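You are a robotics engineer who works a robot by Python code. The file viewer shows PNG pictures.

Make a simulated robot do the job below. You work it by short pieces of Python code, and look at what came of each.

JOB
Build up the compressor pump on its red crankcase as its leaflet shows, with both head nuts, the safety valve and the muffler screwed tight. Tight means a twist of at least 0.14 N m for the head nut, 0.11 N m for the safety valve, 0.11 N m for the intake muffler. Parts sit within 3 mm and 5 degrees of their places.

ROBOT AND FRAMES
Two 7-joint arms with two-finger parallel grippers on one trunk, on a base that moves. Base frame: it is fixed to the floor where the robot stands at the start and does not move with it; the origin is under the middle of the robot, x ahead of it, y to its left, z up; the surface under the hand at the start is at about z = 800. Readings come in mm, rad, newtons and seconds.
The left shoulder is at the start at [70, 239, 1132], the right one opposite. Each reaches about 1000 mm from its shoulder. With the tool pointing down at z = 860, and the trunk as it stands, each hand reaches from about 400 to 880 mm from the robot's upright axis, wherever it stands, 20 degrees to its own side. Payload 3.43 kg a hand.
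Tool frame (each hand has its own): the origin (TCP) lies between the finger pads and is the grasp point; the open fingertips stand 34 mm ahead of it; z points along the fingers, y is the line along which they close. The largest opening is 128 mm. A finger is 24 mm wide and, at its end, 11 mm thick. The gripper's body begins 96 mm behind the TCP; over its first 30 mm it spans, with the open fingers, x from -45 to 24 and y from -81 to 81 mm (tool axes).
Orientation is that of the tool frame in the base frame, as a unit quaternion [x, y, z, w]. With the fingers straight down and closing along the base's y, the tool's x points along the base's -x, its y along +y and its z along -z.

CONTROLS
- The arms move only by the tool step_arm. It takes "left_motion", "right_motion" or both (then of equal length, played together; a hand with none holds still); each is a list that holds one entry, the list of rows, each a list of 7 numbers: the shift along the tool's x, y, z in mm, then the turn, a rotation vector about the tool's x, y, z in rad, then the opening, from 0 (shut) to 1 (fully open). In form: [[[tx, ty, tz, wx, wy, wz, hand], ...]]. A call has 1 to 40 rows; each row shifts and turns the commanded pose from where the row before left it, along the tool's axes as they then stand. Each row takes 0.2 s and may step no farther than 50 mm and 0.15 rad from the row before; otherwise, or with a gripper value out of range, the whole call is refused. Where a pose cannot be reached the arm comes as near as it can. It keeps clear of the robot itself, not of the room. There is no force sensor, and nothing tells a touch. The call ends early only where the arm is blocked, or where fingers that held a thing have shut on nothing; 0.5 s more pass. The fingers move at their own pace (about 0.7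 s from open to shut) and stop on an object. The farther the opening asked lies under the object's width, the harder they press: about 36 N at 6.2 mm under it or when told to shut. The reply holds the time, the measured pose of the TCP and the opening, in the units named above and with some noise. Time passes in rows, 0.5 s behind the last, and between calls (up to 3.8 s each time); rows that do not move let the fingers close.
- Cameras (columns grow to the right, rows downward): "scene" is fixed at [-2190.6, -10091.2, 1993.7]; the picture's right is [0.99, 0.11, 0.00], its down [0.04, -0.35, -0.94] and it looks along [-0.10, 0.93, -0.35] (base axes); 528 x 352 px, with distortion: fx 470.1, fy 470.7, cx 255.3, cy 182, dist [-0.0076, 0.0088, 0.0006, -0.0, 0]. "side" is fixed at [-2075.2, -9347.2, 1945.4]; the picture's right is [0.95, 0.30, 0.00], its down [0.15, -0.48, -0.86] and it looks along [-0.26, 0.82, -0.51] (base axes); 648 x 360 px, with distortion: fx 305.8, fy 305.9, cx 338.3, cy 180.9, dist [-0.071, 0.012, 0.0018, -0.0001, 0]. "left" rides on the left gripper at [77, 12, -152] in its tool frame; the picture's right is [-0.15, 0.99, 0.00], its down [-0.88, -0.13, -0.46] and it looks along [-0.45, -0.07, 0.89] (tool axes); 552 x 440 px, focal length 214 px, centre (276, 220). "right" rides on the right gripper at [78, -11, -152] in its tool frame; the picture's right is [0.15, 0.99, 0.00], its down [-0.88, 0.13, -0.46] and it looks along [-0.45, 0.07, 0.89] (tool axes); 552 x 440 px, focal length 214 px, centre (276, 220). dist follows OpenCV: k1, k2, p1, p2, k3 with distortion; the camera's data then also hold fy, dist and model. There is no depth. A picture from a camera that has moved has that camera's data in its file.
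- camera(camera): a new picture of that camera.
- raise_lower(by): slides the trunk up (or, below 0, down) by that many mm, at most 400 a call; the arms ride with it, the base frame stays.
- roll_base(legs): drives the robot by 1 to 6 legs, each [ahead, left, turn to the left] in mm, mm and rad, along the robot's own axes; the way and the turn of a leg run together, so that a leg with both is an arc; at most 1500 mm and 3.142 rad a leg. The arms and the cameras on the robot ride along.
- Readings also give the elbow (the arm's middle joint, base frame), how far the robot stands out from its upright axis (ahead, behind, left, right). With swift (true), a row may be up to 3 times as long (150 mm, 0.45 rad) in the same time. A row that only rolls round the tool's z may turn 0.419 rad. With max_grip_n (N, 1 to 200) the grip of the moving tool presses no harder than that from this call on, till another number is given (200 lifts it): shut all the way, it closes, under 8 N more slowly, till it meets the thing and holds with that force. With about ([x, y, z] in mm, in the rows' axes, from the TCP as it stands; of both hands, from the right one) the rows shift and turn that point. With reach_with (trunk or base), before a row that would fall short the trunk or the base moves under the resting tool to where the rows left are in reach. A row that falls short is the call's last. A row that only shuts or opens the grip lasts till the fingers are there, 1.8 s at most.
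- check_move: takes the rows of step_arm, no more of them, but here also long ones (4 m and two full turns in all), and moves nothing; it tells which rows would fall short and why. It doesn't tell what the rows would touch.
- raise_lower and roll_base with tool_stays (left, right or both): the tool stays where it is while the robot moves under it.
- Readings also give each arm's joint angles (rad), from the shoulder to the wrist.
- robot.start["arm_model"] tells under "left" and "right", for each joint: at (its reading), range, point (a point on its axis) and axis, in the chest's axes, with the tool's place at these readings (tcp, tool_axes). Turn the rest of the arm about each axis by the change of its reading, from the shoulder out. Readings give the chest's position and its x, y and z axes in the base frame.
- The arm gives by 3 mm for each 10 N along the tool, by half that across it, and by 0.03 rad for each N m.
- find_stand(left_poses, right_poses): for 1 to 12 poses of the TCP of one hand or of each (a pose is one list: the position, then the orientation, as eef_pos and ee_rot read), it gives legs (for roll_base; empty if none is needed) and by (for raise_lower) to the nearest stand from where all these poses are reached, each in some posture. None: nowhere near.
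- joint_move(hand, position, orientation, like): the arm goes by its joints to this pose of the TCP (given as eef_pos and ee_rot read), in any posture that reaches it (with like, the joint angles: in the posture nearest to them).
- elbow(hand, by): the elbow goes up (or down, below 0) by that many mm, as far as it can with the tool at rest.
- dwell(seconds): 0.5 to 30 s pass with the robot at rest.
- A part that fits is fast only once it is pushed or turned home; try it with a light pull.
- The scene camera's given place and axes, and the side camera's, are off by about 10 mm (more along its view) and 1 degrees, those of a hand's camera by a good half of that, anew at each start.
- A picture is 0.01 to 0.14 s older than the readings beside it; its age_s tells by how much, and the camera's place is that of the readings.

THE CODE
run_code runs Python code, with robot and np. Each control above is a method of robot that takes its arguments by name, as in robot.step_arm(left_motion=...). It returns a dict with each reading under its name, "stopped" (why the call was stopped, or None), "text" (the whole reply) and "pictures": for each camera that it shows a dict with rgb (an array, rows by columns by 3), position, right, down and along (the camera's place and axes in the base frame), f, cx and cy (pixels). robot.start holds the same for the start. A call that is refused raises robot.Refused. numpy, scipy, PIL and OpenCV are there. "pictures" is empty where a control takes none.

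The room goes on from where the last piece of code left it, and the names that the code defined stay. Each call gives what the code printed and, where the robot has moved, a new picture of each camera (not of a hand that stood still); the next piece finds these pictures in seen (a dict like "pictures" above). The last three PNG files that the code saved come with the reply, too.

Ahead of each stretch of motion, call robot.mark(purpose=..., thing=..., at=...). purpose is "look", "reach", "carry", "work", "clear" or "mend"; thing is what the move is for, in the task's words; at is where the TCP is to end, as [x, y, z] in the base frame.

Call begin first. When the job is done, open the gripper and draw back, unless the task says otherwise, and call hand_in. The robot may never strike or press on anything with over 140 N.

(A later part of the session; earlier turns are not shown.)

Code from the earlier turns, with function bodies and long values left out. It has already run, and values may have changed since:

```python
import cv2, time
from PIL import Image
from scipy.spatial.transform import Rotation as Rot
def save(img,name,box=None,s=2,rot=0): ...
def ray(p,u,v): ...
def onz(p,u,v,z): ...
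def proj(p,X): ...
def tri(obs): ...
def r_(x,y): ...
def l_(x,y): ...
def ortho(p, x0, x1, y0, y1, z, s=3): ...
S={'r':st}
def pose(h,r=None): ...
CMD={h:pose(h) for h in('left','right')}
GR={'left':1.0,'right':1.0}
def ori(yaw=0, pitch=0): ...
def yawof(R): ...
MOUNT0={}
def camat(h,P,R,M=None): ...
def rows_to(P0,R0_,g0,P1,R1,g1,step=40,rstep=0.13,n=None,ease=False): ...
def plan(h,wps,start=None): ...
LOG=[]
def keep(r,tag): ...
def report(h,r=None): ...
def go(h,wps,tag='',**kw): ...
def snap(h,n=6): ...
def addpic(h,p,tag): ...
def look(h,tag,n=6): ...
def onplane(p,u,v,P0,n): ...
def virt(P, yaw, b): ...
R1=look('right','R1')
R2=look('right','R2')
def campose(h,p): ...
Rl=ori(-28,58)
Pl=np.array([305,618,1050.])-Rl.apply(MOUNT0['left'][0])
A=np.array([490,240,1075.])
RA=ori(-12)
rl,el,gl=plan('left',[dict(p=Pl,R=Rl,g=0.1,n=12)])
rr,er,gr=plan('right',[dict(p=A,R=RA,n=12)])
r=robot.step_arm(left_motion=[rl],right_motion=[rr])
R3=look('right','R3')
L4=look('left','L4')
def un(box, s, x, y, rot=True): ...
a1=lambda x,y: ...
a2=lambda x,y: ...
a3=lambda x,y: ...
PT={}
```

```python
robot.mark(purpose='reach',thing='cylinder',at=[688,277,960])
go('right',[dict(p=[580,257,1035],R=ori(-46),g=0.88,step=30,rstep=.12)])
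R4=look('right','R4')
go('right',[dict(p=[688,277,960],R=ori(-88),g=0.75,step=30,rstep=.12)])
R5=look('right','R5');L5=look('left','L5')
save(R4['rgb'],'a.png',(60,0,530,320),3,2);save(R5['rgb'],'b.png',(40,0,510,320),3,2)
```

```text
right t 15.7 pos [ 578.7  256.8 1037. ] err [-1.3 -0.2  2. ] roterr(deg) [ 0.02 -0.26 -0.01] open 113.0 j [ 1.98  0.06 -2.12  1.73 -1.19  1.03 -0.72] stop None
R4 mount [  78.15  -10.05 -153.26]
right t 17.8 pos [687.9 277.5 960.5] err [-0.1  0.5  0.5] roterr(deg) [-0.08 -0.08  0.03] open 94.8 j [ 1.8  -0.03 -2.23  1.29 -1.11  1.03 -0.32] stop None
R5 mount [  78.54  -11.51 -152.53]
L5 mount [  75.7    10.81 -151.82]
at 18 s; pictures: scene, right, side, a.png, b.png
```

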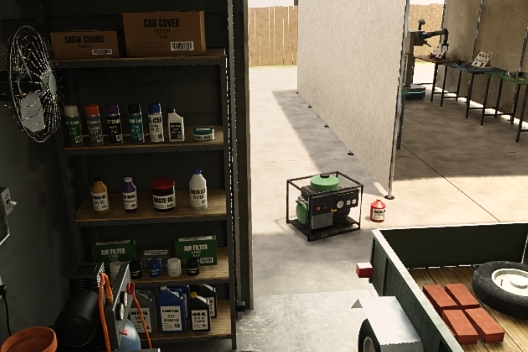

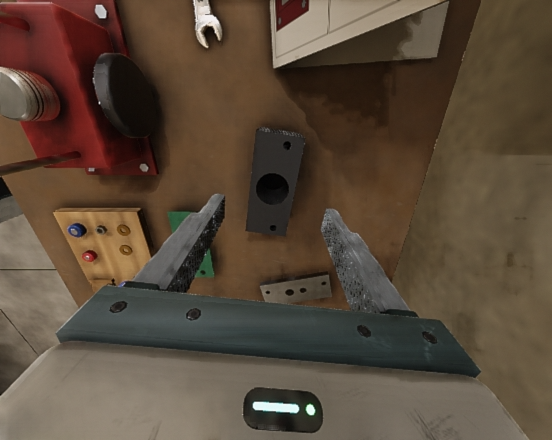

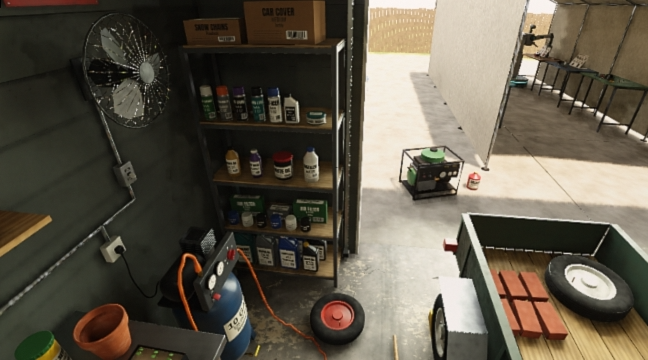

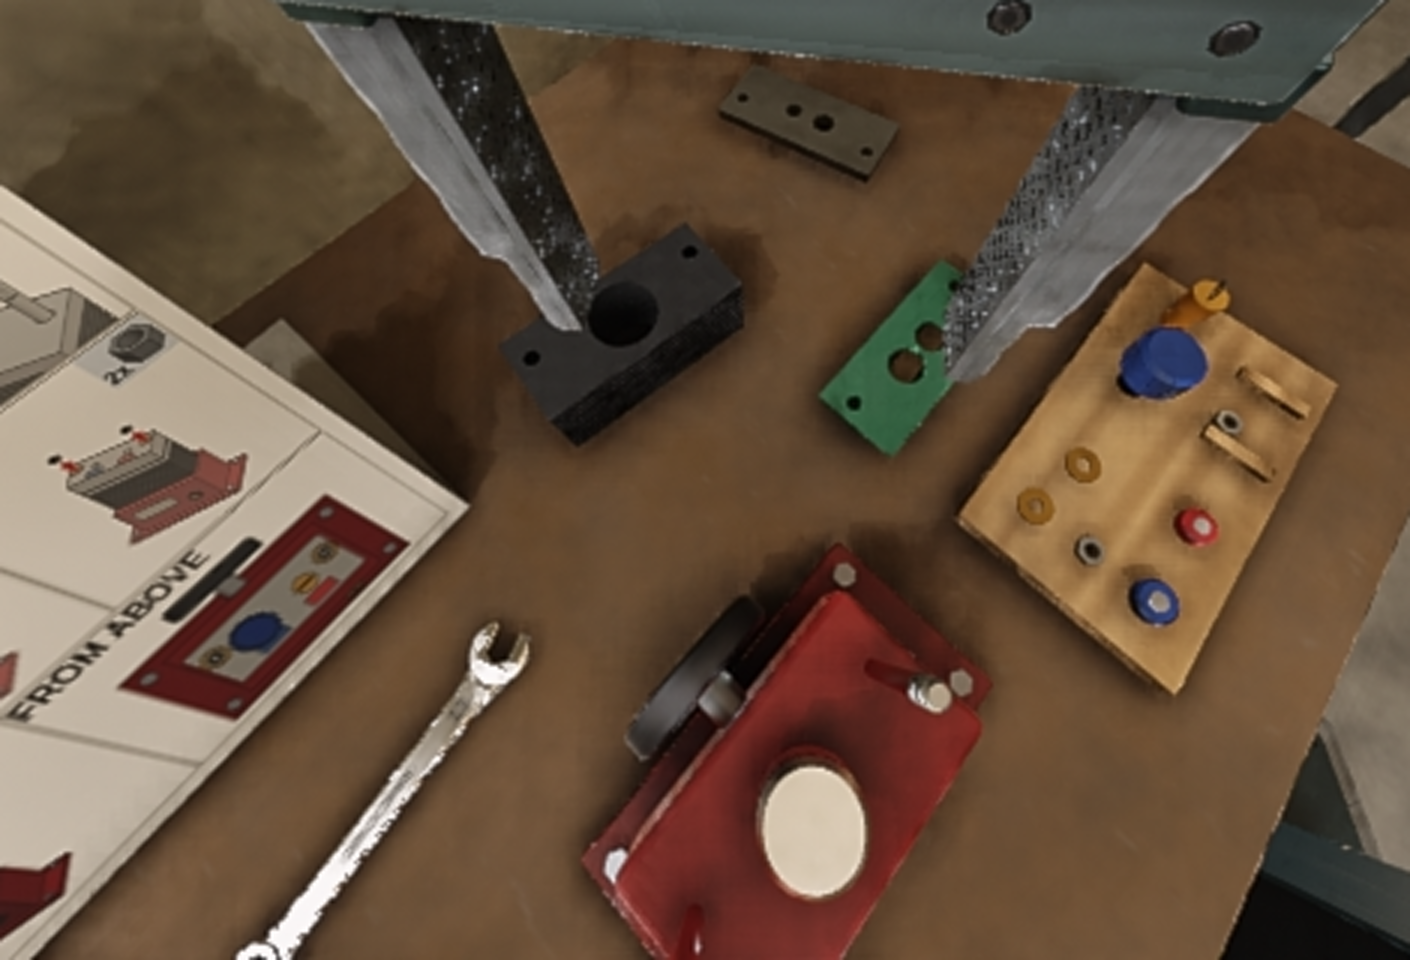

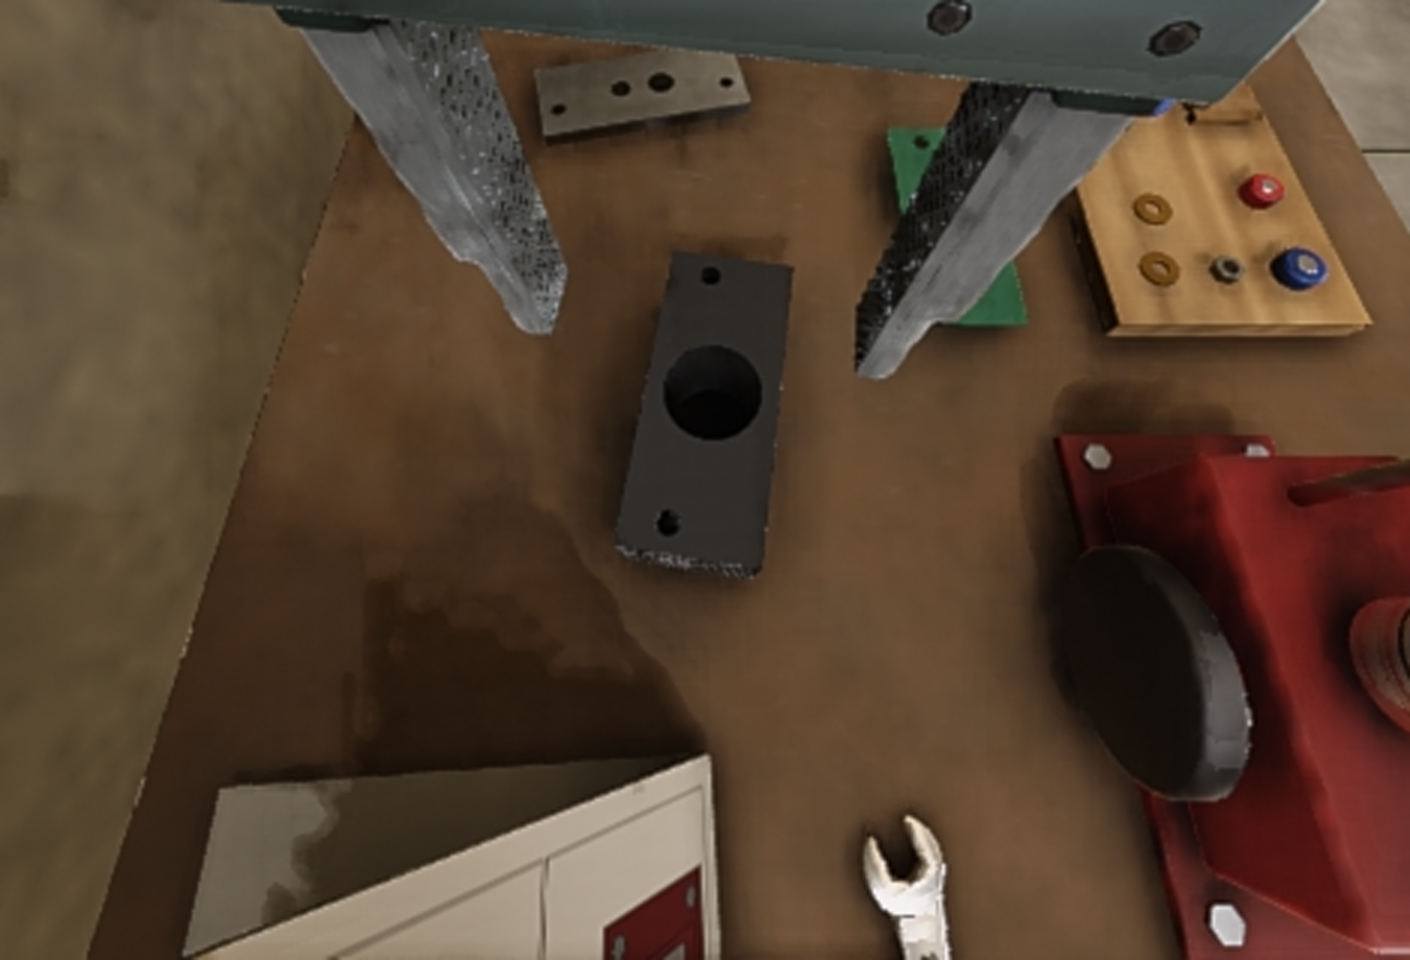

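```python
from scipy.optimize import least_squares
from scipy.ndimage import map_coordinates, gaussian_filter1d
V={l['tag']:l for l in LOG}
def pic(v): return V[v]['pic']
CR={'R1':((200,130,552,400),4,False),'R2':((150,100,450,310),4,True),'R3':((60,40,480,320),3,True),'R4':((60,0,530,320),3,True),'R5':((40,0,510,320),3,True)}
raw=dict(piston=dict(R1=(810,354),R2=(536,514),R3=(414,526),R4=(813,831)),
 bore=dict(R1=(572,600),R2=(714,298),R3=(541,181),R4=(622,313),R5=(712,391)),
 cylR=dict(R1=(497,603),R2=(778,303),R3=(615,166),R4=(689,251),R5=(710,274)),cylL=dict(R2=(659,274),R3=(464,176),R4=(531,357),R5=(668,522)),
 wash1=dict(R1=(464,279),R2=(778,602),R3=(751,501),R4=(1036,506),R5=(1159,268)),wash2=dict(R1=(406,268),R2=(827,621),R3=(814,501),R4=(1083,464),R5=(1153,208)),
 blue=dict(R1=(474,175),R2=(767,699),R3=(792,628),R4=(1158,602),R5=(1307,265)),red=dict(R1=(394,177),R2=(834,708),R3=(874,605),R4=(1201,526),R5=(1267,187)),
 nut1=dict(R1=(471,232),R2=(769,645),R3=(767,558),R4=(1092,550),R5=(1229,266)),nut2=dict(R1=(286,198),R2=(926,705),R3=(968,552),R4=(1229,421)),
 gaskL=dict(R1=(486,425),R2=(767,463),R3=(668,346),R4=(853,402)),gaskR=dict(R1=(335,428),R2=(896,481),R5=(921,141)),gaskB=dict(R1=(429,414),R2=(816,480),R3=(729,345),R4=(906,365)),
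 plateN=dict(R1=(269,553),R2=(959,368),R3=(820,178),R4=(867,151),R5=(726,82)),plateF=dict(R1=(304,652),R2=(937,265),R3=(751,88),R4=(742,97),R5=(558,108)),
 plateB=dict(R1=(273,594),R2=(961,327),R3=(801,138),R4=(823,122),R5=(661,82)),plateS=dict(R1=(281,617),R2=(954,302),R3=(785,117),R4=(794,110),R5=(620,88)),
 boltFR=dict(R1=(616,243),R2=(650,610),R3=(602,576),R4=(961,682)),boltBR=dict(R2=(665,516),R3=(576,453),R4=(844,573),R5=(1097,456)),boltBL=dict(R5=(1227,925),R4=(616,863)),
 studR=dict(R2=(604,475),R3=(501,441),R4=(936,695)))
OBS={n:{v:np.array(un(CR[v][0],CR[v][1],*xy,CR[v][2])) for v,xy in d.items()} for n,d in raw.items()}
del OBS['boltBL']
CAL={'right':np.zeros(10),'left':np.zeros(10)}  # dt(3, tool), drot(3, cam), df, k1, dcx, dcy
DV={}
def handpose(v):
    l=V[v];P,R=campose(l['h'],l['pic'])
    return P,R
def cam(v,cal=None,dv=None):
    l=V[v];h=l['h'];cal=CAL[h] if cal is None else cal
    dv=DV.get(v,np.zeros(6)) if dv is None else dv
    if 'hp' not in l: l['hp']=handpose(v)
    P,R=l['hp'];P=P+dv[:3];R=Rot.from_rotvec(dv[3:])*R
    return mkcam(h,P,R,cal,l['pic']['rgb'])
def mkcam(h,P,R,cal=None,rgb=None):
    cal=CAL[h] if cal is None else cal
    m=(R*MOUNT0[h][1]*Rot.from_rotvec(cal[3:6])).as_matrix()
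    return dict(position=P+R.apply(MOUNT0[h][0]+cal[:3]),right=m[:,0],down=m[:,1],along=m[:,2],f=214.1+cal[6],k1=cal[7],cx=275.5+cal[8],cy=219.5+cal[9],rgb=rgb,P=P,R=R)
def proj(p,X):
    X=np.atleast_2d(X)-p['position']; z=X@p['along'];x=(X@p['right'])/z;y=(X@p['down'])/z
    k=1+p.get('k1',0)*np.minimum(x*x+y*y,4)
    return np.stack([p['cx']+p['f']*x*k,p['cy']+p['f']*y*k],-1)
def ray(p,u,v):
    x0=(u-p['cx'])/p['f'];y0=(v-p['cy'])/p['f'];x,y=x0,y0
    for i in range(8):
        k=1+p.get('k1',0)*(x*x+y*y);x,y=x0/k,y0/k
    d=p['along']+p['right']*x+p['down']*y
    return np.array(p['position'],float),d/np.linalg.norm(d)
def BA(sig_cal,sig_v=(0.3,0.001),loose=('R1',),h='right',verbose=True,px=0.25):
    names=[n for n in OBS if sum(V[v]['h']==h for v in OBS[n])>=2];views=sorted({v for n in names for v in OBS[n] if V[v]['h']==h})
    X0=np.array([tri([(cam(v),*uv) for v,uv in OBS[n].items() if v in views])[0] for n in names])
    idx={v:[i for i,n in enumerate(names) if v in OBS[n]] for v in views};uv={v:np.array([OBS[names[i]][v] for i in idx[v]]) for v in views}
    sv=np.array([[5,5,1,.002,.002,.01] if v in loose else [sig_v[0]]*3+[sig_v[1]]*3 for v in views]);sc=np.array(sig_cal,float);nv=len(views)
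    def unpack(x): return x[:10]*sc,x[10:10+6*nv].reshape(nv,6)*sv,x[10+6*nv:].reshape(-1,3)
    def f(x):
        c,d,X=unpack(x)
        res=np.concatenate([(proj(cam(v,c,d[j]),X[idx[v]])-uv[v]).ravel()/px for j,v in enumerate(views)])
        res=np.sign(res)*np.sqrt(2*4*(np.sqrt(1+res**2/4)-1))
        return np.concatenate([res,x[:10+6*nv]])
    s=least_squares(f,np.concatenate([np.zeros(10+6*nv),X0.ravel()]),method='lm')
    c,d,X=unpack(s.x);C=np.sqrt(np.diag(np.linalg.inv(s.jac.T@s.jac)))
    CAL[h]=c
    for j,v in enumerate(views): DV[v]=d[j]
    for i,n in enumerate(names): PT[n]=X[i]
    print('cost',round(s.cost,1),'n',len(s.fun)-len(s.x),'dt',c[:3],'+-',C[:3]*sc[:3],'drot',np.degrees(c[3:6]),'+-',np.degrees(C[3:6]*sc[3:6]),'f,k1,c',np.round(c[6:],4).tolist(),np.round(C[6:10]*sc[6:],4).tolist())
    if verbose:
        for j,v in enumerate(views):
            e=proj(cam(v),X[idx[v]])-uv[v];print(v,'rms',round(float(np.sqrt((e**2).mean())),2),d[j][:3],np.degrees(d[j][3:]),[(names[i],np.round(q,1).tolist()) for i,q in zip(idx[v],e) if np.abs(q).max()>.7])
    if verbose==2:
        for i,n in enumerate(names): print(n,X[i],C[10+6*nv+3*i:13+6*nv+3*i])
BA([6,6,6,.01,.01,.01,1e-3,1e-6,1e-3,1e-3],verbose=2)
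BA([6,6,6,.01,.01,.01,3,.03,3,3],verbose=2)
```

```text
cost 43.4 n 118 dt [ 8.05  2.55 -0.02] +- [1.16 1.59 5.99] drot [ 0.44 -0.5   0.48] +- [0.11 0.17 0.37] f,k1,c [-0.0, 0.0, 0.0, 0.0] [0.001, 0.0, 0.001, 0.001]
R1 rms 0.13 [1.84 1.86 0.4 ] [ 0.03  0.04 -0.08] []
R2 rms 0.22 [ 0.15 -0.14  0.08] [-0.06 -0.06  0.02] [('nut1', [-0.8, -0.0])]
R3 rms 0.15 [-0.25  0.16  0.01] [0.02 0.04 0.  ] []
R4 rms 0.17 [ 0.14  0.   -0.42] [ 0.05 -0.    0.04] []
R5 rms 0.13 [-0.05 -0.03  0.3 ] [-0.04 -0.01 -0.07] []
piston [450.74 338.53 906.74] [1.69 1.36 6.12]
bore [685.28 278.06 859.38] [1.2  0.85 6.12]
cylR [695.08 224.36 860.25] [0.91 0.83 6.11]
cylL [693.24 331.89 859.53] [1.52 0.99 6.16]
wash1 [464.12 156.05 817.56] [0.71 1.18 6.08]
wash2 [462.08 116.85 817.59] [0.62 1.2  6.08]
blue [393.78 146.16 825.  ] [0.77 1.6  6.07]
red [402.31  97.04 824.58] [0.7  1.57 6.08]
nut1 [430.99 152.41 822.31] [0.74 1.37 6.08]
nut2 [425.98  33.22 822.61] [0.84 1.47 6.11]
gaskL [571.82 195.77 815.9 ] [0.88 0.7  6.2 ]
gaskR [589.66  89.16 815.65] [0.59 0.73 6.11]
gaskB [569.58 153.5  815.27] [0.71 0.72 6.19]
plateN [711.91  56.27 810.21] [0.82 0.97 6.15]
plateF [811.58  96.63 810.72] [1.   1.49 6.19]
plateB [753.04  63.66 810.6 ] [0.9  1.16 6.16]
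plateS [777.31  72.91 809.9 ] [0.94 1.29 6.17]
boltFR [428.75 249.92 811.26] [1.2  1.42 6.15]
boltBR [503.48 262.51 810.96] [1.23 0.98 6.1 ]
studR [469.11 286.28 983.35] [1.32 1.18 6.09]
cost 39.6 n 118 dt [8.09 1.64 0.06] +- [1.41 1.65 5.99] drot [ 0.16 -0.33  0.28] +- [0.23 0.26 0.37] f,k1,c [-1.1583, -0.0008, 0.2554, 1.3491] [1.4158, 0.006, 0.8536, 1.0449]
R1 rms 0.14 [ 2.73  1.74 -0.34] [-0.03  0.06 -0.22] []
R2 rms 0.21 [ 0.21 -0.11  0.1 ] [-0.04 -0.08  0.02] [('nut1', [-0.7, -0.0])]
R3 rms 0.15 [-0.3   0.15 -0.02] [ 0.03  0.06 -0.01] []
R4 rms 0.16 [ 0.08  0.01 -0.26] [ 0.03 -0.01  0.03] []
R5 rms 0.12 [-0.   -0.06  0.2 ] [-0.03 -0.02 -0.04] []
piston [449.39 338.11 906.72] [2.1  1.71 6.26]
bore [684.68 278.67 859.21] [1.24 1.24 6.2 ]
cylR [694.79 224.71 859.95] [0.96 1.02 6.17]
cylL [692.38 332.71 859.58] [1.57 1.56 6.24]
wash1 [463.07 155.33 817.37] [1.4  1.23 6.14]
wash2 [461.14 116.04 817.55] [1.34 1.29 6.15]
blue [392.81 145.28 825.12] [1.81 1.67 6.21]
red [401.47  96.14 824.86] [1.7 1.7 6.2]
nut1 [429.95 151.61 822.27] [1.58 1.43 6.17]
nut2 [425.34  32.25 822.93] [1.6  1.78 6.23]
gaskL [570.9  195.49 815.49] [1.05 0.79 6.25]
gaskR [589.19  88.47 815.34] [0.7  0.87 6.15]
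gaskB [568.78 153.04 814.92] [0.9  0.76 6.23]
plateN [712.37  55.5  809.6 ] [0.99 1.1  6.19]
plateF [812.95  96.33 809.86] [1.53 1.51 6.26]
plateB [753.86  62.99 809.9 ] [1.21 1.24 6.21]
plateS [778.37  72.35 809.13] [1.35 1.35 6.23]
boltFR [427.42 249.29 810.91] [1.93 1.57 6.25]
boltBR [502.18 262.21 810.28] [1.62 1.23 6.16]
studR [468.08 285.78 983.37] [1.64 1.36 6.16]
at 18 s; pictures: none, as the robot has not moved
```

```python
SC=[6,6,6,.01,.01,.01,1e-3,1e-6,.3,.3]
BA(SC,verbose=0)
def zoom(c,ctr,half,s,lines=(),pts=(),gain=1,rot=False):
    hx,hy=(half,half) if np.isscalar(half) else half
    x0=int(round(ctr[0]))-hx;y0=int(round(ctr[1]))-hy
    M=np.array([[1/s,0,x0+.5/s-.5],[0,1/s,y0+.5/s-.5]])
    im=cv2.warpAffine(c['rgb'],M,(2*hx*s,2*hy*s),flags=cv2.INTER_CUBIC|cv2.WARP_INVERSE_MAP)
    if gain!=1: im=(255*(im/255.)**(1/gain)).astype(np.uint8)
    T=lambda X:np.round((((proj(c,X)-[x0,y0])+.5)*s-.5)*16).astype(np.int32)
    for L in lines: cv2.polylines(im,[T(np.array(L))],False,(0,255,255),1,cv2.LINE_AA,4)
    for X in pts: cv2.circle(im,tuple(map(int,T(np.array(X))[0])),32,(255,0,255),-1,cv2.LINE_AA,4)
    zoom.box=(x0,y0,x0+2*hx,y0+2*hy)
    return np.ascontiguousarray(im[::-1,::-1]) if rot else im
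def fingerlines(c,op):
    out=[]
    for s in(1,-1):
        a,b=s*op/2,s*(op/2+11)
        out+=[c['P']+c['R'].apply([[12,a,0],[12,a,34],[-12,a,34],[-12,a,0]]),c['P']+c['R'].apply([[12,a,34],[12,b,34],[12,b,20]])]
    return out
ims=[]
for v in('R2','R5'):
    c=cam(v);op=V[v]['op'];row=[]
    for s in(-1,1):
        row.append(zoom(c,proj(c,c['P']+c['R'].apply([0,s*op/2,15]))[0],30,10,fingerlines(c,op),gain=1.3));print(v,s,zoom.box)
    ims.append(np.hstack(row))
Image.fromarray(np.vstack(ims)).save('a.png')
c=cam('L4');Image.fromarray(zoom(c,(145,270),(55,35),10)).save('b.png');print(zoom.box)
c=cam('R3');a=zoom(c,(155,310),(55,20),10,gain=1.5);print(zoom.box);b=zoom(c,(397,333),(55,20),10,gain=1.5);print(zoom.box);Image.fromarray(np.vstack([a,b])).save('c.png')
```

```text
cost 42.9 n 118 dt [ 7.99  2.45 -0.  ] +- [1.16 1.6  5.99] drot [ 0.39 -0.48  0.46] +- [0.12 0.18 0.37] f,k1,c [-0.0, 0.0, 0.0777, 0.2646] [0.001, 0.0, 0.2801, 0.28]
R2 -1 (169, 183, 229, 243)
R2 1 (313, 201, 373, 261)
R5 -1 (188, 185, 248, 245)
R5 1 (295, 199, 355, 259)
(90, 235, 200, 305)
(100, 290, 210, 330)
(342, 313, 452, 353)
at 18 s; pictures: a.png, b.png, c.png
```

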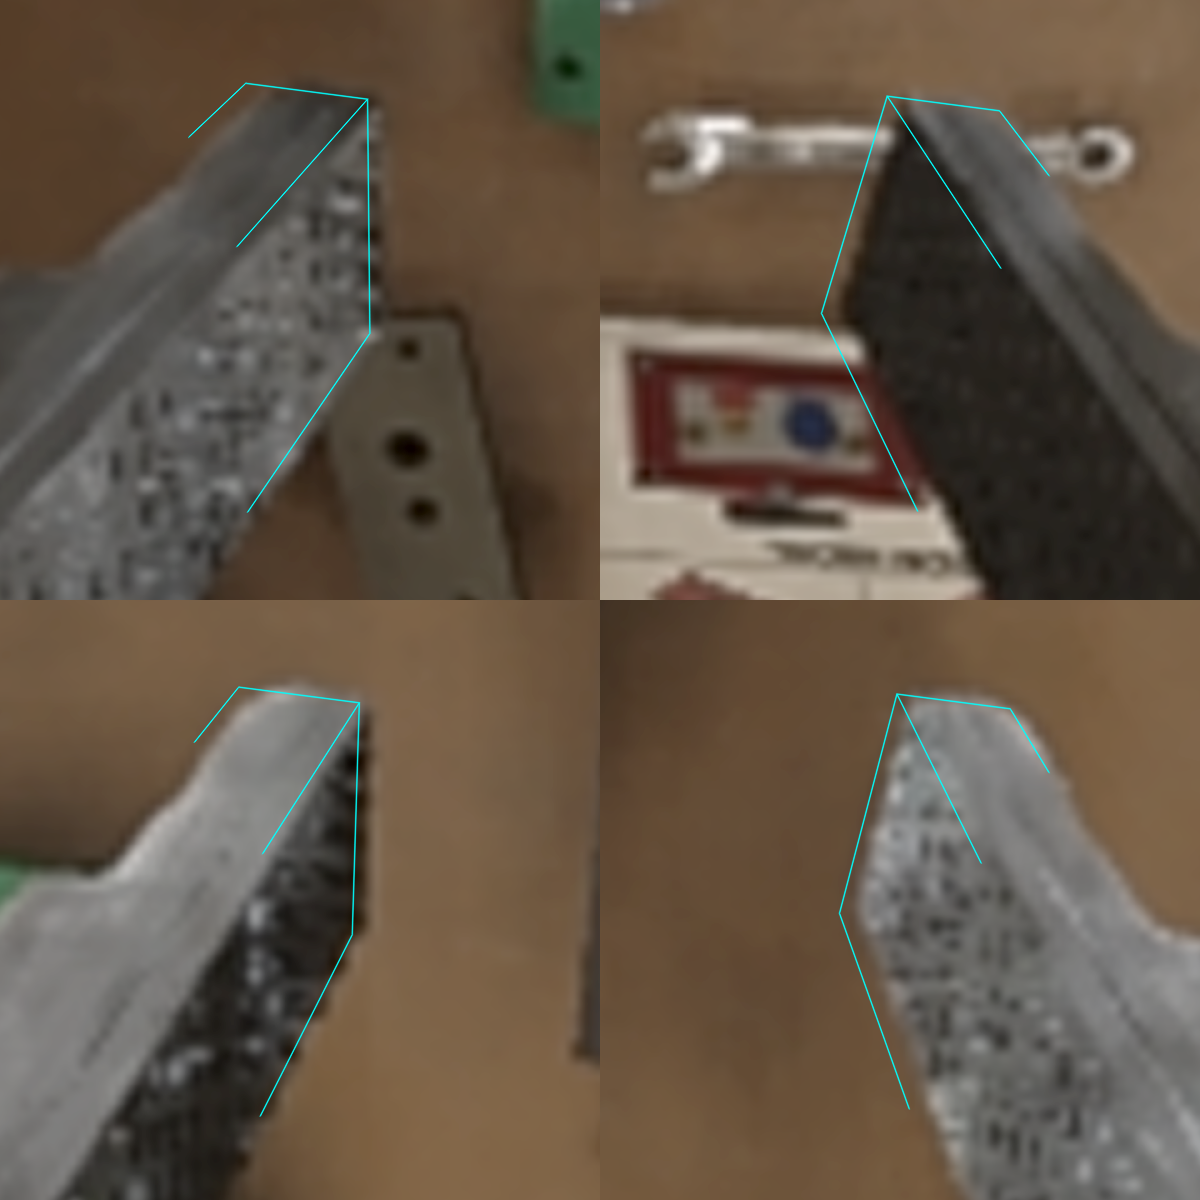

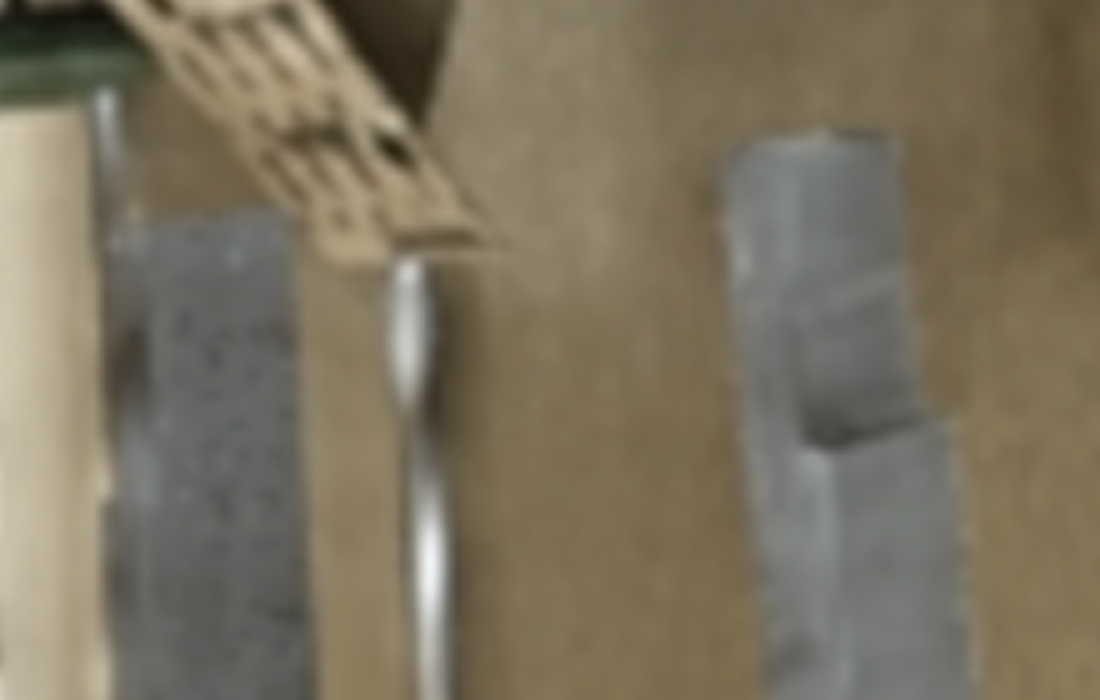

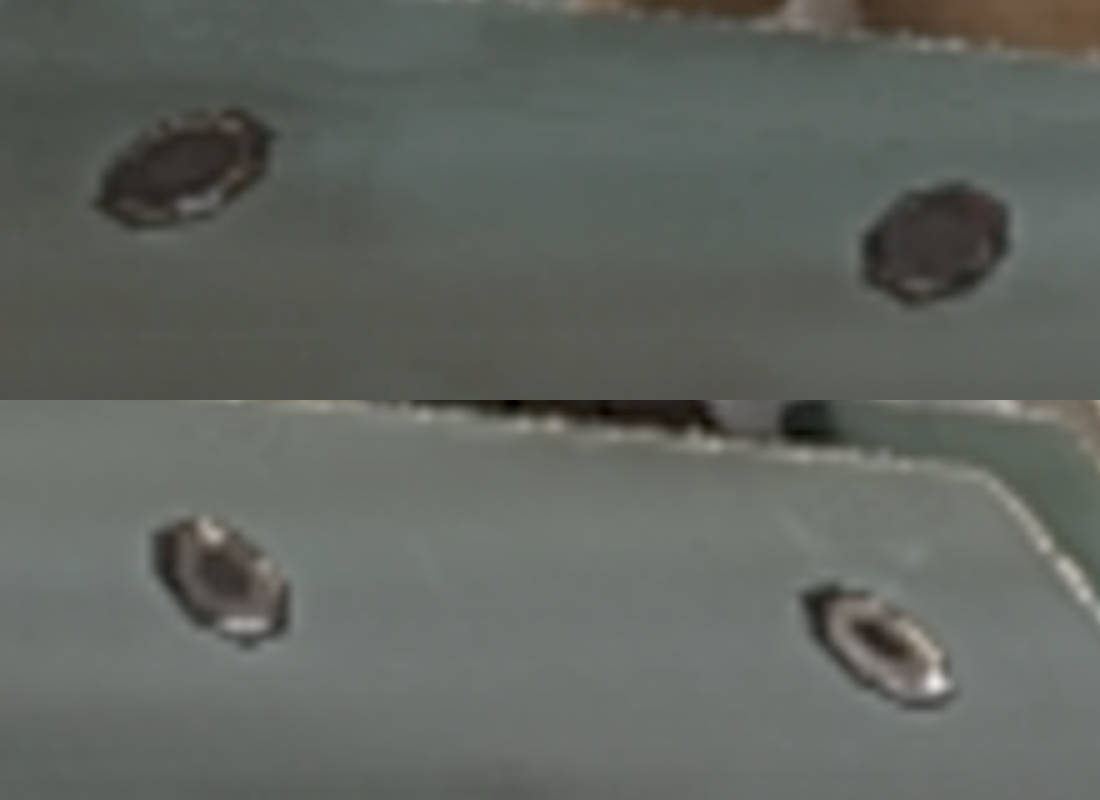

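```python
FT=[]
for box,op,s,pts in[((169,183),128,-1,[(381,98),(380,335)]),((313,201),128,1,[(300,100),(245,312)]),((188,185),94.8,-1,[(372,105),(366,330)]),((295,199),94.8,1,[(312,98),(258,310)])]:
    for x,p in zip((12,-12),pts): FT.append((np.array([x,s*op/2,34.]),np.array(un(box,10,*p,False))))
SCR=np.array([(118.2,306.6),(193.2,313.9),(363.8,330.5),(429.7,337.3)])
def toolres(c,e):
    cm=mkcam('right',np.zeros(3),Rot.identity(),c)
    X=np.array([a for a,b in FT]);X=X+np.stack([np.sign(X[:,0])*e[3]*.5,np.sign(X[:,1])*e[4]*.3,0*X[:,0]+e[5]*.5],1)
    r1=(proj(cm,X)-np.array([b for a,b in FT])).ravel()/.5
    Y=np.array([[24,y,-105+e[0]] for y in(-50-e[1],-27-e[2],27+e[2],50+e[1])])
    return np.concatenate([r1,(proj(cm,Y)-SCR).ravel()/.5,e[3:]])
def BA(sig_cal=SC,sig_v=(0.3,0.001),loose=('R1',),h='right',verbose=True,px=0.2):
    names=[n for n in OBS if sum(V[v]['h']==h for v in OBS[n])>=2];views=sorted({v for n in names for v in OBS[n] if V[v]['h']==h})
    X0=np.array([tri([(cam(v),*uv) for v,uv in OBS[n].items() if v in views])[0] for n in names])
    idx={v:[i for i,n in enumerate(names) if v in OBS[n]] for v in views};uv={v:np.array([OBS[names[i]][v] for i in idx[v]]) for v in views}
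    sv=np.array([[5,5,1,.002,.002,.01] if v in loose else [sig_v[0]]*3+[sig_v[1]]*3 for v in views]);sc=np.array(sig_cal,float);nv=len(views)
    def unpack(x): return x[:10]*sc,x[10:10+6*nv].reshape(nv,6)*sv,x[10+6*nv:-6].reshape(-1,3)
    def f(x):
        c,d,X=unpack(x)
        res=np.concatenate([(proj(cam(v,c,d[j]),X[idx[v]])-uv[v]).ravel()/px for j,v in enumerate(views)])
        res=np.sign(res)*np.sqrt(2*4*(np.sqrt(1+res**2/4)-1))
        return np.concatenate([res,x[:10+6*nv],toolres(c,x[-6:])])
    s=least_squares(f,np.concatenate([CAL[h]/sc*(sc>2e-3),np.zeros(6*nv),X0.ravel(),np.zeros(6)]),method='lm',xtol=1e-7,ftol=1e-6)
    c,d,X=unpack(s.x);C=np.sqrt(np.diag(np.linalg.inv(s.jac.T@s.jac)))
    CAL[h]=c
    for j,v in enumerate(views): DV[v]=d[j]
    for i,n in enumerate(names): PT[n]=X[i]
    print('cost',round(s.cost,1),'n',len(s.fun)-len(s.x),'dt',c[:3],'+-',C[:3]*sc[:3],'drot',np.degrees(c[3:6]),'+-',np.degrees(C[3:6]*sc[3:6]),'f,k1,c',np.round(c[6:],4).tolist(),np.round(C[6:10]*sc[6:],4).tolist())
    if verbose:
        print('tool',s.x[-6:],toolres(c,s.x[-6:]).round(1))
        for j,v in enumerate(views):
            e=proj(cam(v),X[idx[v]])-uv[v];print(v,'rms',round(float(np.sqrt((e**2).mean())),2),d[j][:3],np.degrees(d[j][3:]),[(names[i],np.round(q,1).tolist()) for i,q in zip(idx[v],e) if np.abs(q).max()>.6])
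    if verbose==2:
        for i,n in enumerate(names): print(n,X[i],C[10+6*nv+3*i:13+6*nv+3*i],len(OBS[n]))
BA()
def samp(c,X):
    uv=proj(c,X.reshape(-1,3)).astype(np.float32).reshape(*X.shape[:-1],2)
    return np.stack([map_coordinates(c['rgb'][...,k].astype(float),[uv[...,1],uv[...,0]],order=3,mode='nearest') for k in range(3)],-1)
def circ(c,X,r,w=2.0,n=48,ang=None,fixr=False,sign=0,it=3):
    X=np.array(X,float);th=np.linspace(0,2*np.pi,n,endpoint=False) if ang is None else np.radians(np.linspace(*ang,n))
    D=np.stack([np.cos(th),np.sin(th),0*th],1)
    for k in range(it):
        rr=np.arange(r-w-1,r+w+1,.1)
        I=samp(c,X+D[:,None]*rr[None,:,None]);G=gaussian_filter1d(I,3,axis=1,order=1,mode='nearest')
        g=np.linalg.norm(G,axis=-1) if sign==0 else sign*G.sum(-1)
        g=g[:,10:-10];j=g.argmax(1);ok=(j>0)&(j<g.shape[1]-1);E=(X+D*rr[10:-10][j][:,None])[ok,:2]
        if ok.sum()<8: return X,r,9,0
        s=least_squares(lambda p:np.linalg.norm(E-p[:2],axis=1)-(r if fixr else p[2]),[X[0],X[1],r],loss='cauchy',f_scale=.4)
        X[:2]=s.x[:2];r=r if fixr else s.x[2];w=max(1.3,w*.7)
    return X,round(float(r),2),round(float(np.median(np.abs(s.fun))),2),round(float(ok.mean()),2)
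RAD=dict(piston=19,bore=20,cylR=4.3,cylL=4.3,wash1=10,wash2=10,gaskL=4.5,gaskR=4.5,gaskB=12,plateN=4.3,plateF=4.3,plateB=8.5,plateS=7,boltFR=6,boltBR=6,blue=5.5,red=4.7)
for n,r in RAD.items():
    for v in OBS[n]:
        c=cam(v);X,rr,e,ok=circ(c,onz(c,*OBS[n][v],PT[n][2]),r)
        print(n,v,(X-PT[n])[:2],rr,e,ok)
```

```text
cost 64.9 n 139 dt [7.13 0.78 0.66] +- [0.54 0.21 1.01] drot [ 0.45 -0.37  0.34] +- [0.1  0.09 0.09] f,k1,c [-0.0, -0.0, 0.0484, 0.3705] [0.001, 0.0, 0.2599, 0.2732]
tool [ 1.62  1.88  1.45 -0.57 -0.01 -0.01] [-0.5  0.3 -0.1 -1.1  0.7  0.1 -1.5  0.2 -0.1 -0.3 -0.5  0.3  0.  -0.1 -0.7  0.5 -0.2 -0.2  0.4  0.   0.4  0.4 -0.2 -0.3 -0.6 -0.  -0. ]
R1 rms 0.13 [2.59 1.99 0.39] [ 0.04  0.06 -0.09] []
R2 rms 0.22 [ 0.17 -0.16  0.05] [-0.06 -0.05  0.03] [('nut1', [-0.7, 0.0])]
R3 rms 0.15 [-0.42  0.31  0.01] [ 0.04  0.05 -0.  ] []
R4 rms 0.16 [ 0.16  0.09 -0.5 ] [ 0.06 -0.01  0.05] []
R5 rms 0.12 [ 0.08 -0.24  0.4 ] [-0.06 -0.   -0.05] []
piston R1 [ 0.71 -0.08] 18.78 0.29 0.52
piston R2 [0.74 0.2 ] 19.03 0.45 0.85
piston R3 [1.82 0.82] 17.89 0.15 0.94
piston R4 [ 0.25 -0.4 ] 17.8 0.1 1.0
bore R1 [1.68 0.61] 20.05 0.3 0.98
bore R2 [-0.22 -0.05] 20.12 0.32 0.77
bore R3 [ 0.18 -0.12] 20.07 0.12 1.0
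bore R4 [-0.05 -0.29] 20.13 0.17 0.98
bore R5 [-0.1   0.05] 20.33 0.1 1.0
cylR R1 [0.88 0.18] 3.77 0.12 1.0
cylR R2 [-0.47  0.26] 4.33 0.15 1.0
cylR R3 [-0.35  0.2 ] 4.08 0.1 1.0
cylR R4 [-0.43  0.17] 4.3 0.11 1.0
cylR R5 [-0.24  0.58] 4.43 0.1 1.0
cylL R2 [-0.47  0.01] 4.17 0.2 1.0
cylL R3 [ 0.18 -0.14] 4.11 0.1 1.0
cylL R4 [-0.22  0.01] 4.33 0.09 1.0
cylL R5 [-0.22  0.27] 4.41 0.19 0.94
wash1 R1 [0.74 0.72] 9.75 0.15 1.0
wash1 R2 [-0.52 -0.34] 9.69 0.19 1.0
wash1 R3 [-0.23  0.05] 9.94 0.19 1.0
wash1 R4 [-0.04  0.53] 10.32 0.19 1.0
wash1 R5 [0.21 0.61] 10.68 0.39 1.0
wash2 R1 [1.06 0.5 ] 9.67 0.19 1.0
wash2 R2 [-0.18 -0.36] 9.56 0.19 1.0
wash2 R3 [-0.16  0.2 ] 10.03 0.2 1.0
wash2 R4 [0.34 0.79] 10.35 0.2 1.0
wash2 R5 [0.45 0.66] 10.66 0.4 1.0
gaskL R1 [0.87 0.18] 4.05 0.19 1.0
gaskL R2 [-0.98 -0.11] 3.8 0.09 1.0
gaskL R3 [-0.83 -0.11] 4.04 0.19 1.0
gaskL R4 [-0.53  0.2 ] 4.38 0.11 1.0
gaskR R1 [1.08 0.4 ] 3.9 0.19 1.0
gaskR R2 [0.19 0.3 ] 3.78 0.18 1.0
gaskR R5 [-0.03  0.39] 4.66 0.2 0.9
gaskB R1 [1.72 0.85] 11.43 0.29 1.0
gaskB R2 [-0.31  0.34] 11.37 0.2 0.96
gaskB R3 [0.06 0.37] 11.73 0.31 0.96
gaskB R4 [-0.35  0.85] 11.33 0.11 0.96
plateN R1 [ 1.28 -0.31] 3.96 0.26 1.0
plateN R2 [0.37 0.26] 3.74 0.21 1.0
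plateN R3 [-0.09  0.06] 4.1 0.1 1.0
plateN R4 [-0.28 -0.09] 4.18 0.19 1.0
plateN R5 [0.07 0.25] 4.0 0.1 1.0
plateF R1 [ 0.71 -0.23] 3.7 0.29 1.0
plateF R2 [0.4  0.47] 3.52 0.29 1.0
plateF R3 [-1.06  0.08] 3.98 0.1 1.0
plateF R4 [-0.35  0.48] 3.98 0.19 1.0
plateF R5 [-0.57  1.  ] 4.14 0.11 1.0
plateB R1 [0.95 0.02] 7.75 0.21 1.0
plateB R2 [-0.3  -0.22] 7.63 0.18 1.0
plateB R3 [-0.45 -0.18] 8.09 0.11 1.0
plateB R4 [-0.37  0.19] 8.01 0.15 1.0
plateB R5 [-0.13  0.52] 8.19 0.1 1.0
plateS R1 [0.91 0.25] 5.9 0.2 1.0
plateS R2 [0.3  0.65] 5.6 0.19 1.0
plateS R3 [0.12 0.13] 6.16 0.2 1.0
plateS R4 [-0.34  0.35] 5.93 0.18 1.0
plateS R5 [-0.25  0.38] 6.06 0.18 1.0
boltFR R1 [1.46 0.85] 5.44 0.38 1.0
boltFR R2 [-0.63 -0.47] 5.54 0.12 1.0
boltFR R3 [0.04 0.31] 5.77 0.15 1.0
boltFR R4 [-0.02 -0.1 ] 5.51 0.16 1.0
boltBR R2 [-0.72 -0.21] 5.76 0.29 1.0
boltBR R3 [-0.05  0.34] 5.65 0.19 1.0
boltBR R4 [-0.23  0.25] 5.69 0.1 1.0
boltBR R5 [-0.32 -0.08] 5.62 0.11 1.0
blue R1 [1.49 0.66] 5.25 0.18 1.0
blue R2 [ 0.26 -0.84] 5.04 0.25 0.94
blue R3 [ 0.4  -0.33] 4.85 0.2 1.0
blue R4 [-0.01 -0.35] 5.08 0.29 1.0
blue R5 [-0.53 -0.45] 5.32 0.3 1.0
red R1 [1.77 0.57] 4.59 0.1 1.0
red R2 [0.91 0.4 ] 5.37 0.16 0.73
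red R3 [ 0.18 -0.87] 4.12 0.15 1.0
red R4 [-0.24 -0.69] 4.28 0.15 1.0
red R5 [-1.44 -1.41] 4.22 0.15 0.85
at 18 s; pictures: none, as the robot has not moved
```

```python
RAD.update(piston=17.8,gaskB=11.5,plateB=8,plateS=6,plateN=4,plateF=4,gaskL=4.1,gaskR=4.1,boltFR=5.6,boltBR=5.6,blue=5.1)
for n in('nut1','nut2','red','piston'): OBS[n].pop('R1',None)
OBS['piston'].pop('R2');OBS['nut1'].pop('R2')
for n,r in RAD.items():
    if n=='red': continue
    for v in OBS[n]:
        c=cam(v);X,rr,e,ok=circ(c,onz(c,*OBS[n][v],PT[n][2]),r);OBS[n][v]=proj(c,X)[0]
BA(verbose=2)
BA([6,6,6,.01,.01,.01,3,.03,3,3],verbose=0)
BA(verbose=0)
def rect(ctr,yaw,w,l,z=None):
    a=np.radians(yaw);ex=np.array([np.cos(a),np.sin(a),0]);ey=np.array([-np.sin(a),np.cos(a),0]);ctr=np.array(ctr,float)
    if z is not None: ctr=np.array([ctr[0],ctr[1],z])
    return np.array([ctr+ex*i*w/2+ey*j*l/2 for i,j in[(1,1),(1,-1),(-1,-1),(-1,1),(1,1)]])
def ring(X,r,n=40):
    t=np.linspace(0,2*np.pi,n+1);return np.array(X,float)+r*np.stack([np.cos(t),np.sin(t),0*t],1)
def top(c,ctr,half,z,s=8,lines=(),gain=1):
    hx,hy=(half,half) if np.isscalar(half) else half
    im=ortho(c,ctr[0]-hx,ctr[0]+hx+1e-6,ctr[1]-hy,ctr[1]+hy+1e-6,z,s)
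    if gain!=1: im=(255*(im/255.)**(1/gain)).astype(np.uint8)
    for L in lines:
        L=np.array(L,float);L=c['position']+(L-c['position'])*((z-c['position'][2])/(L[:,2]-c['position'][2]))[:,None]
        q=np.stack([(ctr[1]+hy-L[:,1])*s-.5,(ctr[0]+hx-L[:,0])*s-.5],1)
        cv2.polylines(im,[np.round(q*16).astype(np.int32)],False,(0,255,255),1,cv2.LINE_AA,4)
    return im
def out(im,n='a.png'): Image.fromarray(im).save(n)
def yaw2(L,R): d=L-R;return np.degrees(np.arctan2(d[1],d[0]))-90
cy=yaw2(PT['cylL'],PT['cylR']);cm=(PT['cylL']+PT['cylR'])/2;print(cy,cm,np.linalg.norm(PT['cylL']-PT['cylR']),PT['bore'])
z=cm[2]
out(np.vstack([top(cam(v),PT['bore'],(40,80),z,6,[rect(PT['bore']-[1,0,0],cy,54,128,z)],1.6) for v in('R4','R5')]))
```

```text
cost 32.7 n 127 dt [6.97 0.85 0.61] +- [0.54 0.21 1.02] drot [ 0.55 -0.4   0.33] +- [0.1  0.09 0.09] f,k1,c [-0.0, -0.0, -0.0323, 0.2006] [0.001, 0.0, 0.2625, 0.2783]
tool [ 1.54  1.76  1.38 -0.58 -0.02 -0.  ] [-0.4  0.3 -0.1 -1.2  0.7  0.1 -1.4  0.3 -0.  -0.3 -0.5  0.2  0.1 -0.1 -0.7  0.5 -0.1 -0.3  0.3 -0.1  0.2  0.5 -0.2 -0.1 -0.6 -0.  -0. ]
R1 rms 0.05 [ 1.08  1.31 -0.05] [0.02 0.   0.01] []
R2 rms 0.15 [ 0.15 -0.12  0.05] [-0.04 -0.06 -0.01] []
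R3 rms 0.1 [-0.4   0.26 -0.06] [0.03 0.08 0.02] []
R4 rms 0.11 [ 0.15  0.12 -0.35] [ 0.04 -0.01  0.05] []
R5 rms 0.08 [ 0.1  -0.27  0.37] [-0.05  0.   -0.04] []
piston [451.08 336.27 911.32] [0.51 0.44 1.35] 2
bore [683.97 277.4  858.72] [0.39 0.45 1.19] 5
cylR [693.88 224.02 858.84] [0.39 0.47 1.19] 5
cylL [691.65 331.38 858.83] [0.43 0.47 1.26] 4
wash1 [463.36 154.99 816.18] [0.48 0.46 1.12] 5
wash2 [461.71 115.79 816.05] [0.49 0.5  1.15] 5
blue [393.58 144.66 825.05] [0.55 0.51 1.13] 5
red [402.    95.56 823.68] [0.57 0.58 1.2 ] 4
nut1 [430.5  150.9  821.51] [0.54 0.54 1.18] 3
nut2 [426.17  32.28 822.6 ] [0.59 0.81 1.47] 3
gaskL [570.61 194.82 814.27] [0.5  0.45 1.47] 4
gaskR [589.15  88.7  814.52] [0.48 0.58 1.25] 3
gaskB [568.85 153.21 814.31] [0.51 0.49 1.44] 4
plateN [711.58  55.84 808.63] [0.54 0.68 1.38] 5
plateF [811.07  96.61 808.38] [0.72 0.76 1.51] 5
plateB [752.61  63.26 808.63] [0.6  0.72 1.42] 5
plateS [776.59  73.13 808.55] [0.64 0.74 1.45] 5
boltFR [427.89 248.56 810.79] [0.53 0.47 1.33] 4
boltBR [502.31 261.55 810.7 ] [0.47 0.42 1.1 ] 4
studR [468.53 284.77 983.42] [0.43 0.33 1.11] 3
cost 30.8 n 127 dt [6.83 0.85 0.53] +- [0.59 0.22 1.15] drot [ 0.24 -0.42  0.32] +- [0.22 0.16 0.1 ] f,k1,c [0.3447, -0.0027, -0.1108, 1.5221] [0.9367, 0.0046, 0.5792, 0.861]
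cost 32.7 n 127 dt [6.97 0.85 0.61] +- [0.54 0.21 1.02] drot [ 0.55 -0.4   0.33] +- [0.1  0.09 0.09] f,k1,c [-0.0, -0.0, -0.0323, 0.2006] [0.001, 0.0, 0.2625, 0.2783]
1.1915555823509294 [692.77 277.7  858.84] 107.38553105920799 [683.97 277.4  858.72]
at 18 s; pictures: a.png
```

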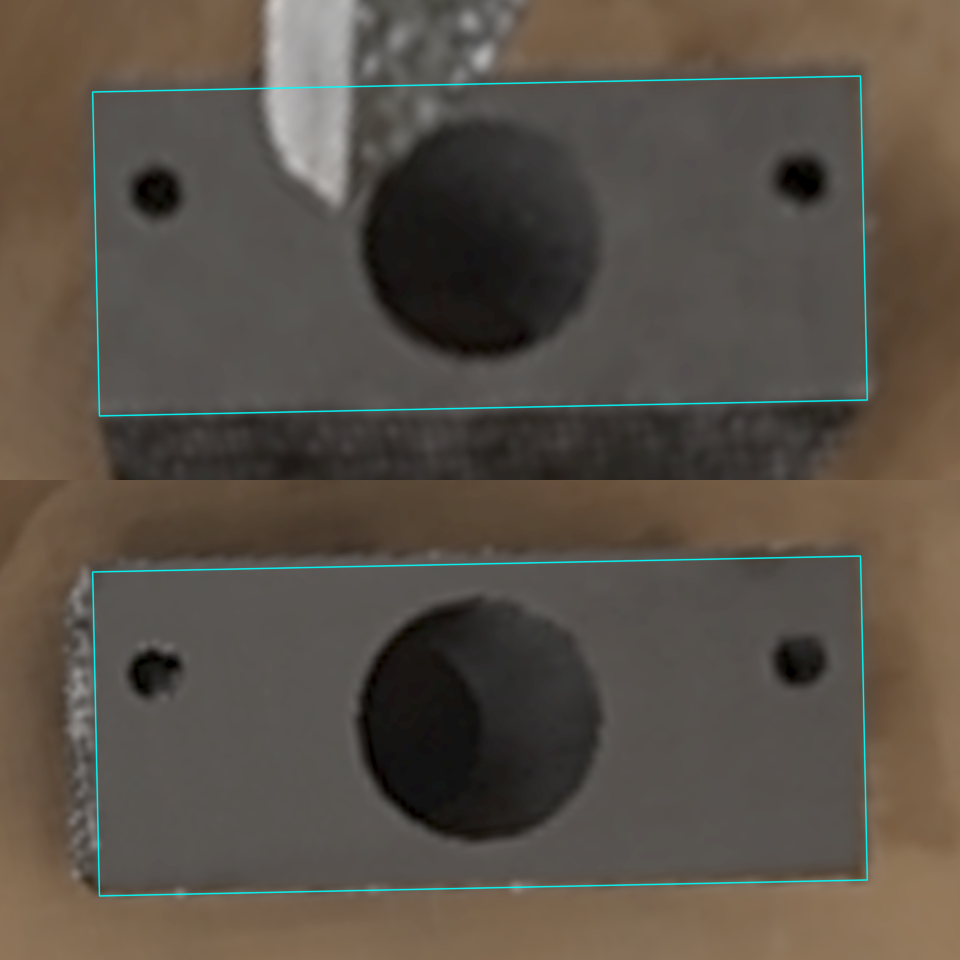

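```python
def hand(v):
    l=V[v];P,R=handpose(v)
    print(v,'hand',P,'yaw',round(yawof(R),2),'- cmd',P-l['cmd'][0],np.degrees((R*l['cmd'][1].inv()).as_rotvec()),'- read',P-l['P'],np.degrees((R*Rot.from_quat(l['q']).inv()).as_rotvec()),'op',l['op'])
    return P,R
for v in('R2','R3','R4','R5'): hand(v)
NV={'right':5,'left':5}
def see(h='right',n=6):
    NV[h]+=1;tag=h[0].upper()+str(NV[h]);p=snap(h,n);r=S['r']
    V[tag]=dict(h=h,tag=tag,pic=p,P=np.array(r[h+'_eef_pos']),q=np.array(r[h+'_ee_rot']),op=r[h+'_opening'],cmd=CMD[h]);LOG.append(V[tag])
    if h=='right': hand(tag)
    return tag
G=np.array([684.0,277.4,865.])
robot.mark(purpose='reach',thing='cylinder',at=list(G))
off=handpose('R5')[0]-CMD['right'][0]
go('right',[dict(p=G-off,R=ori(-88.8),g=0.6,step=20),dict(g=0.0,n=1)],max_grip_n=40)
v=see();c=cam(v)
out(top(c,G,(50,90),858.8,6,[rect(G,1.2,56,129,858.8),ring(PT['cylL'],4.2),ring(PT['cylR'],4.2),ring(PT['bore'],20)],1.6))
```

```text
R2 hand [ 403.88  204.13 1341.23] yaw 10.05 - cmd [ 42.98 171.73 149.63] [ 0.09  0.02 10.16] - read [ 0.28  1.23 -0.17] [-0.03  0.   -0.05] op 127.9
R3 hand [ 490.48  240.09 1076.47] yaw -11.8 - cmd [0.48 0.09 1.47] [-0.31  0.04  0.2 ] - read [1.48 0.89 0.77] [0.03 0.01 0.02] op 127.9
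R4 hand [ 578.88  257.44 1038.14] yaw -46.05 - cmd [-1.12  0.44  3.14] [-0.01 -0.12 -0.05] - read [0.18 0.64 1.14] [-0.03  0.13 -0.05] op 113.0
R5 hand [687.3  277.81 961.13] yaw -87.97 - cmd [-0.7   0.81  1.13] [-0.16 -0.05  0.03] - read [-0.6   0.31  0.63] [-0.08  0.03  0.  ] op 94.8
right t 20.1 pos [683.8 277.4 866.7] err [-0.9   0.81  2.83] roterr(deg) [-0.24 -0.25  0.26] open 55.8 j [ 1.62 -0.05 -2.23  1.21 -1.25  0.98 -0.28] stop None
R6 hand [683.98 276.87 867.37] yaw -88.56 - cmd [-0.72  0.28  3.5 ] [-0.31 -0.16  0.24] - read [ 0.18 -0.53  0.67] [-0.07  0.08 -0.02] op 55.8
at 20 s; pictures: scene, right, side, a.png
```

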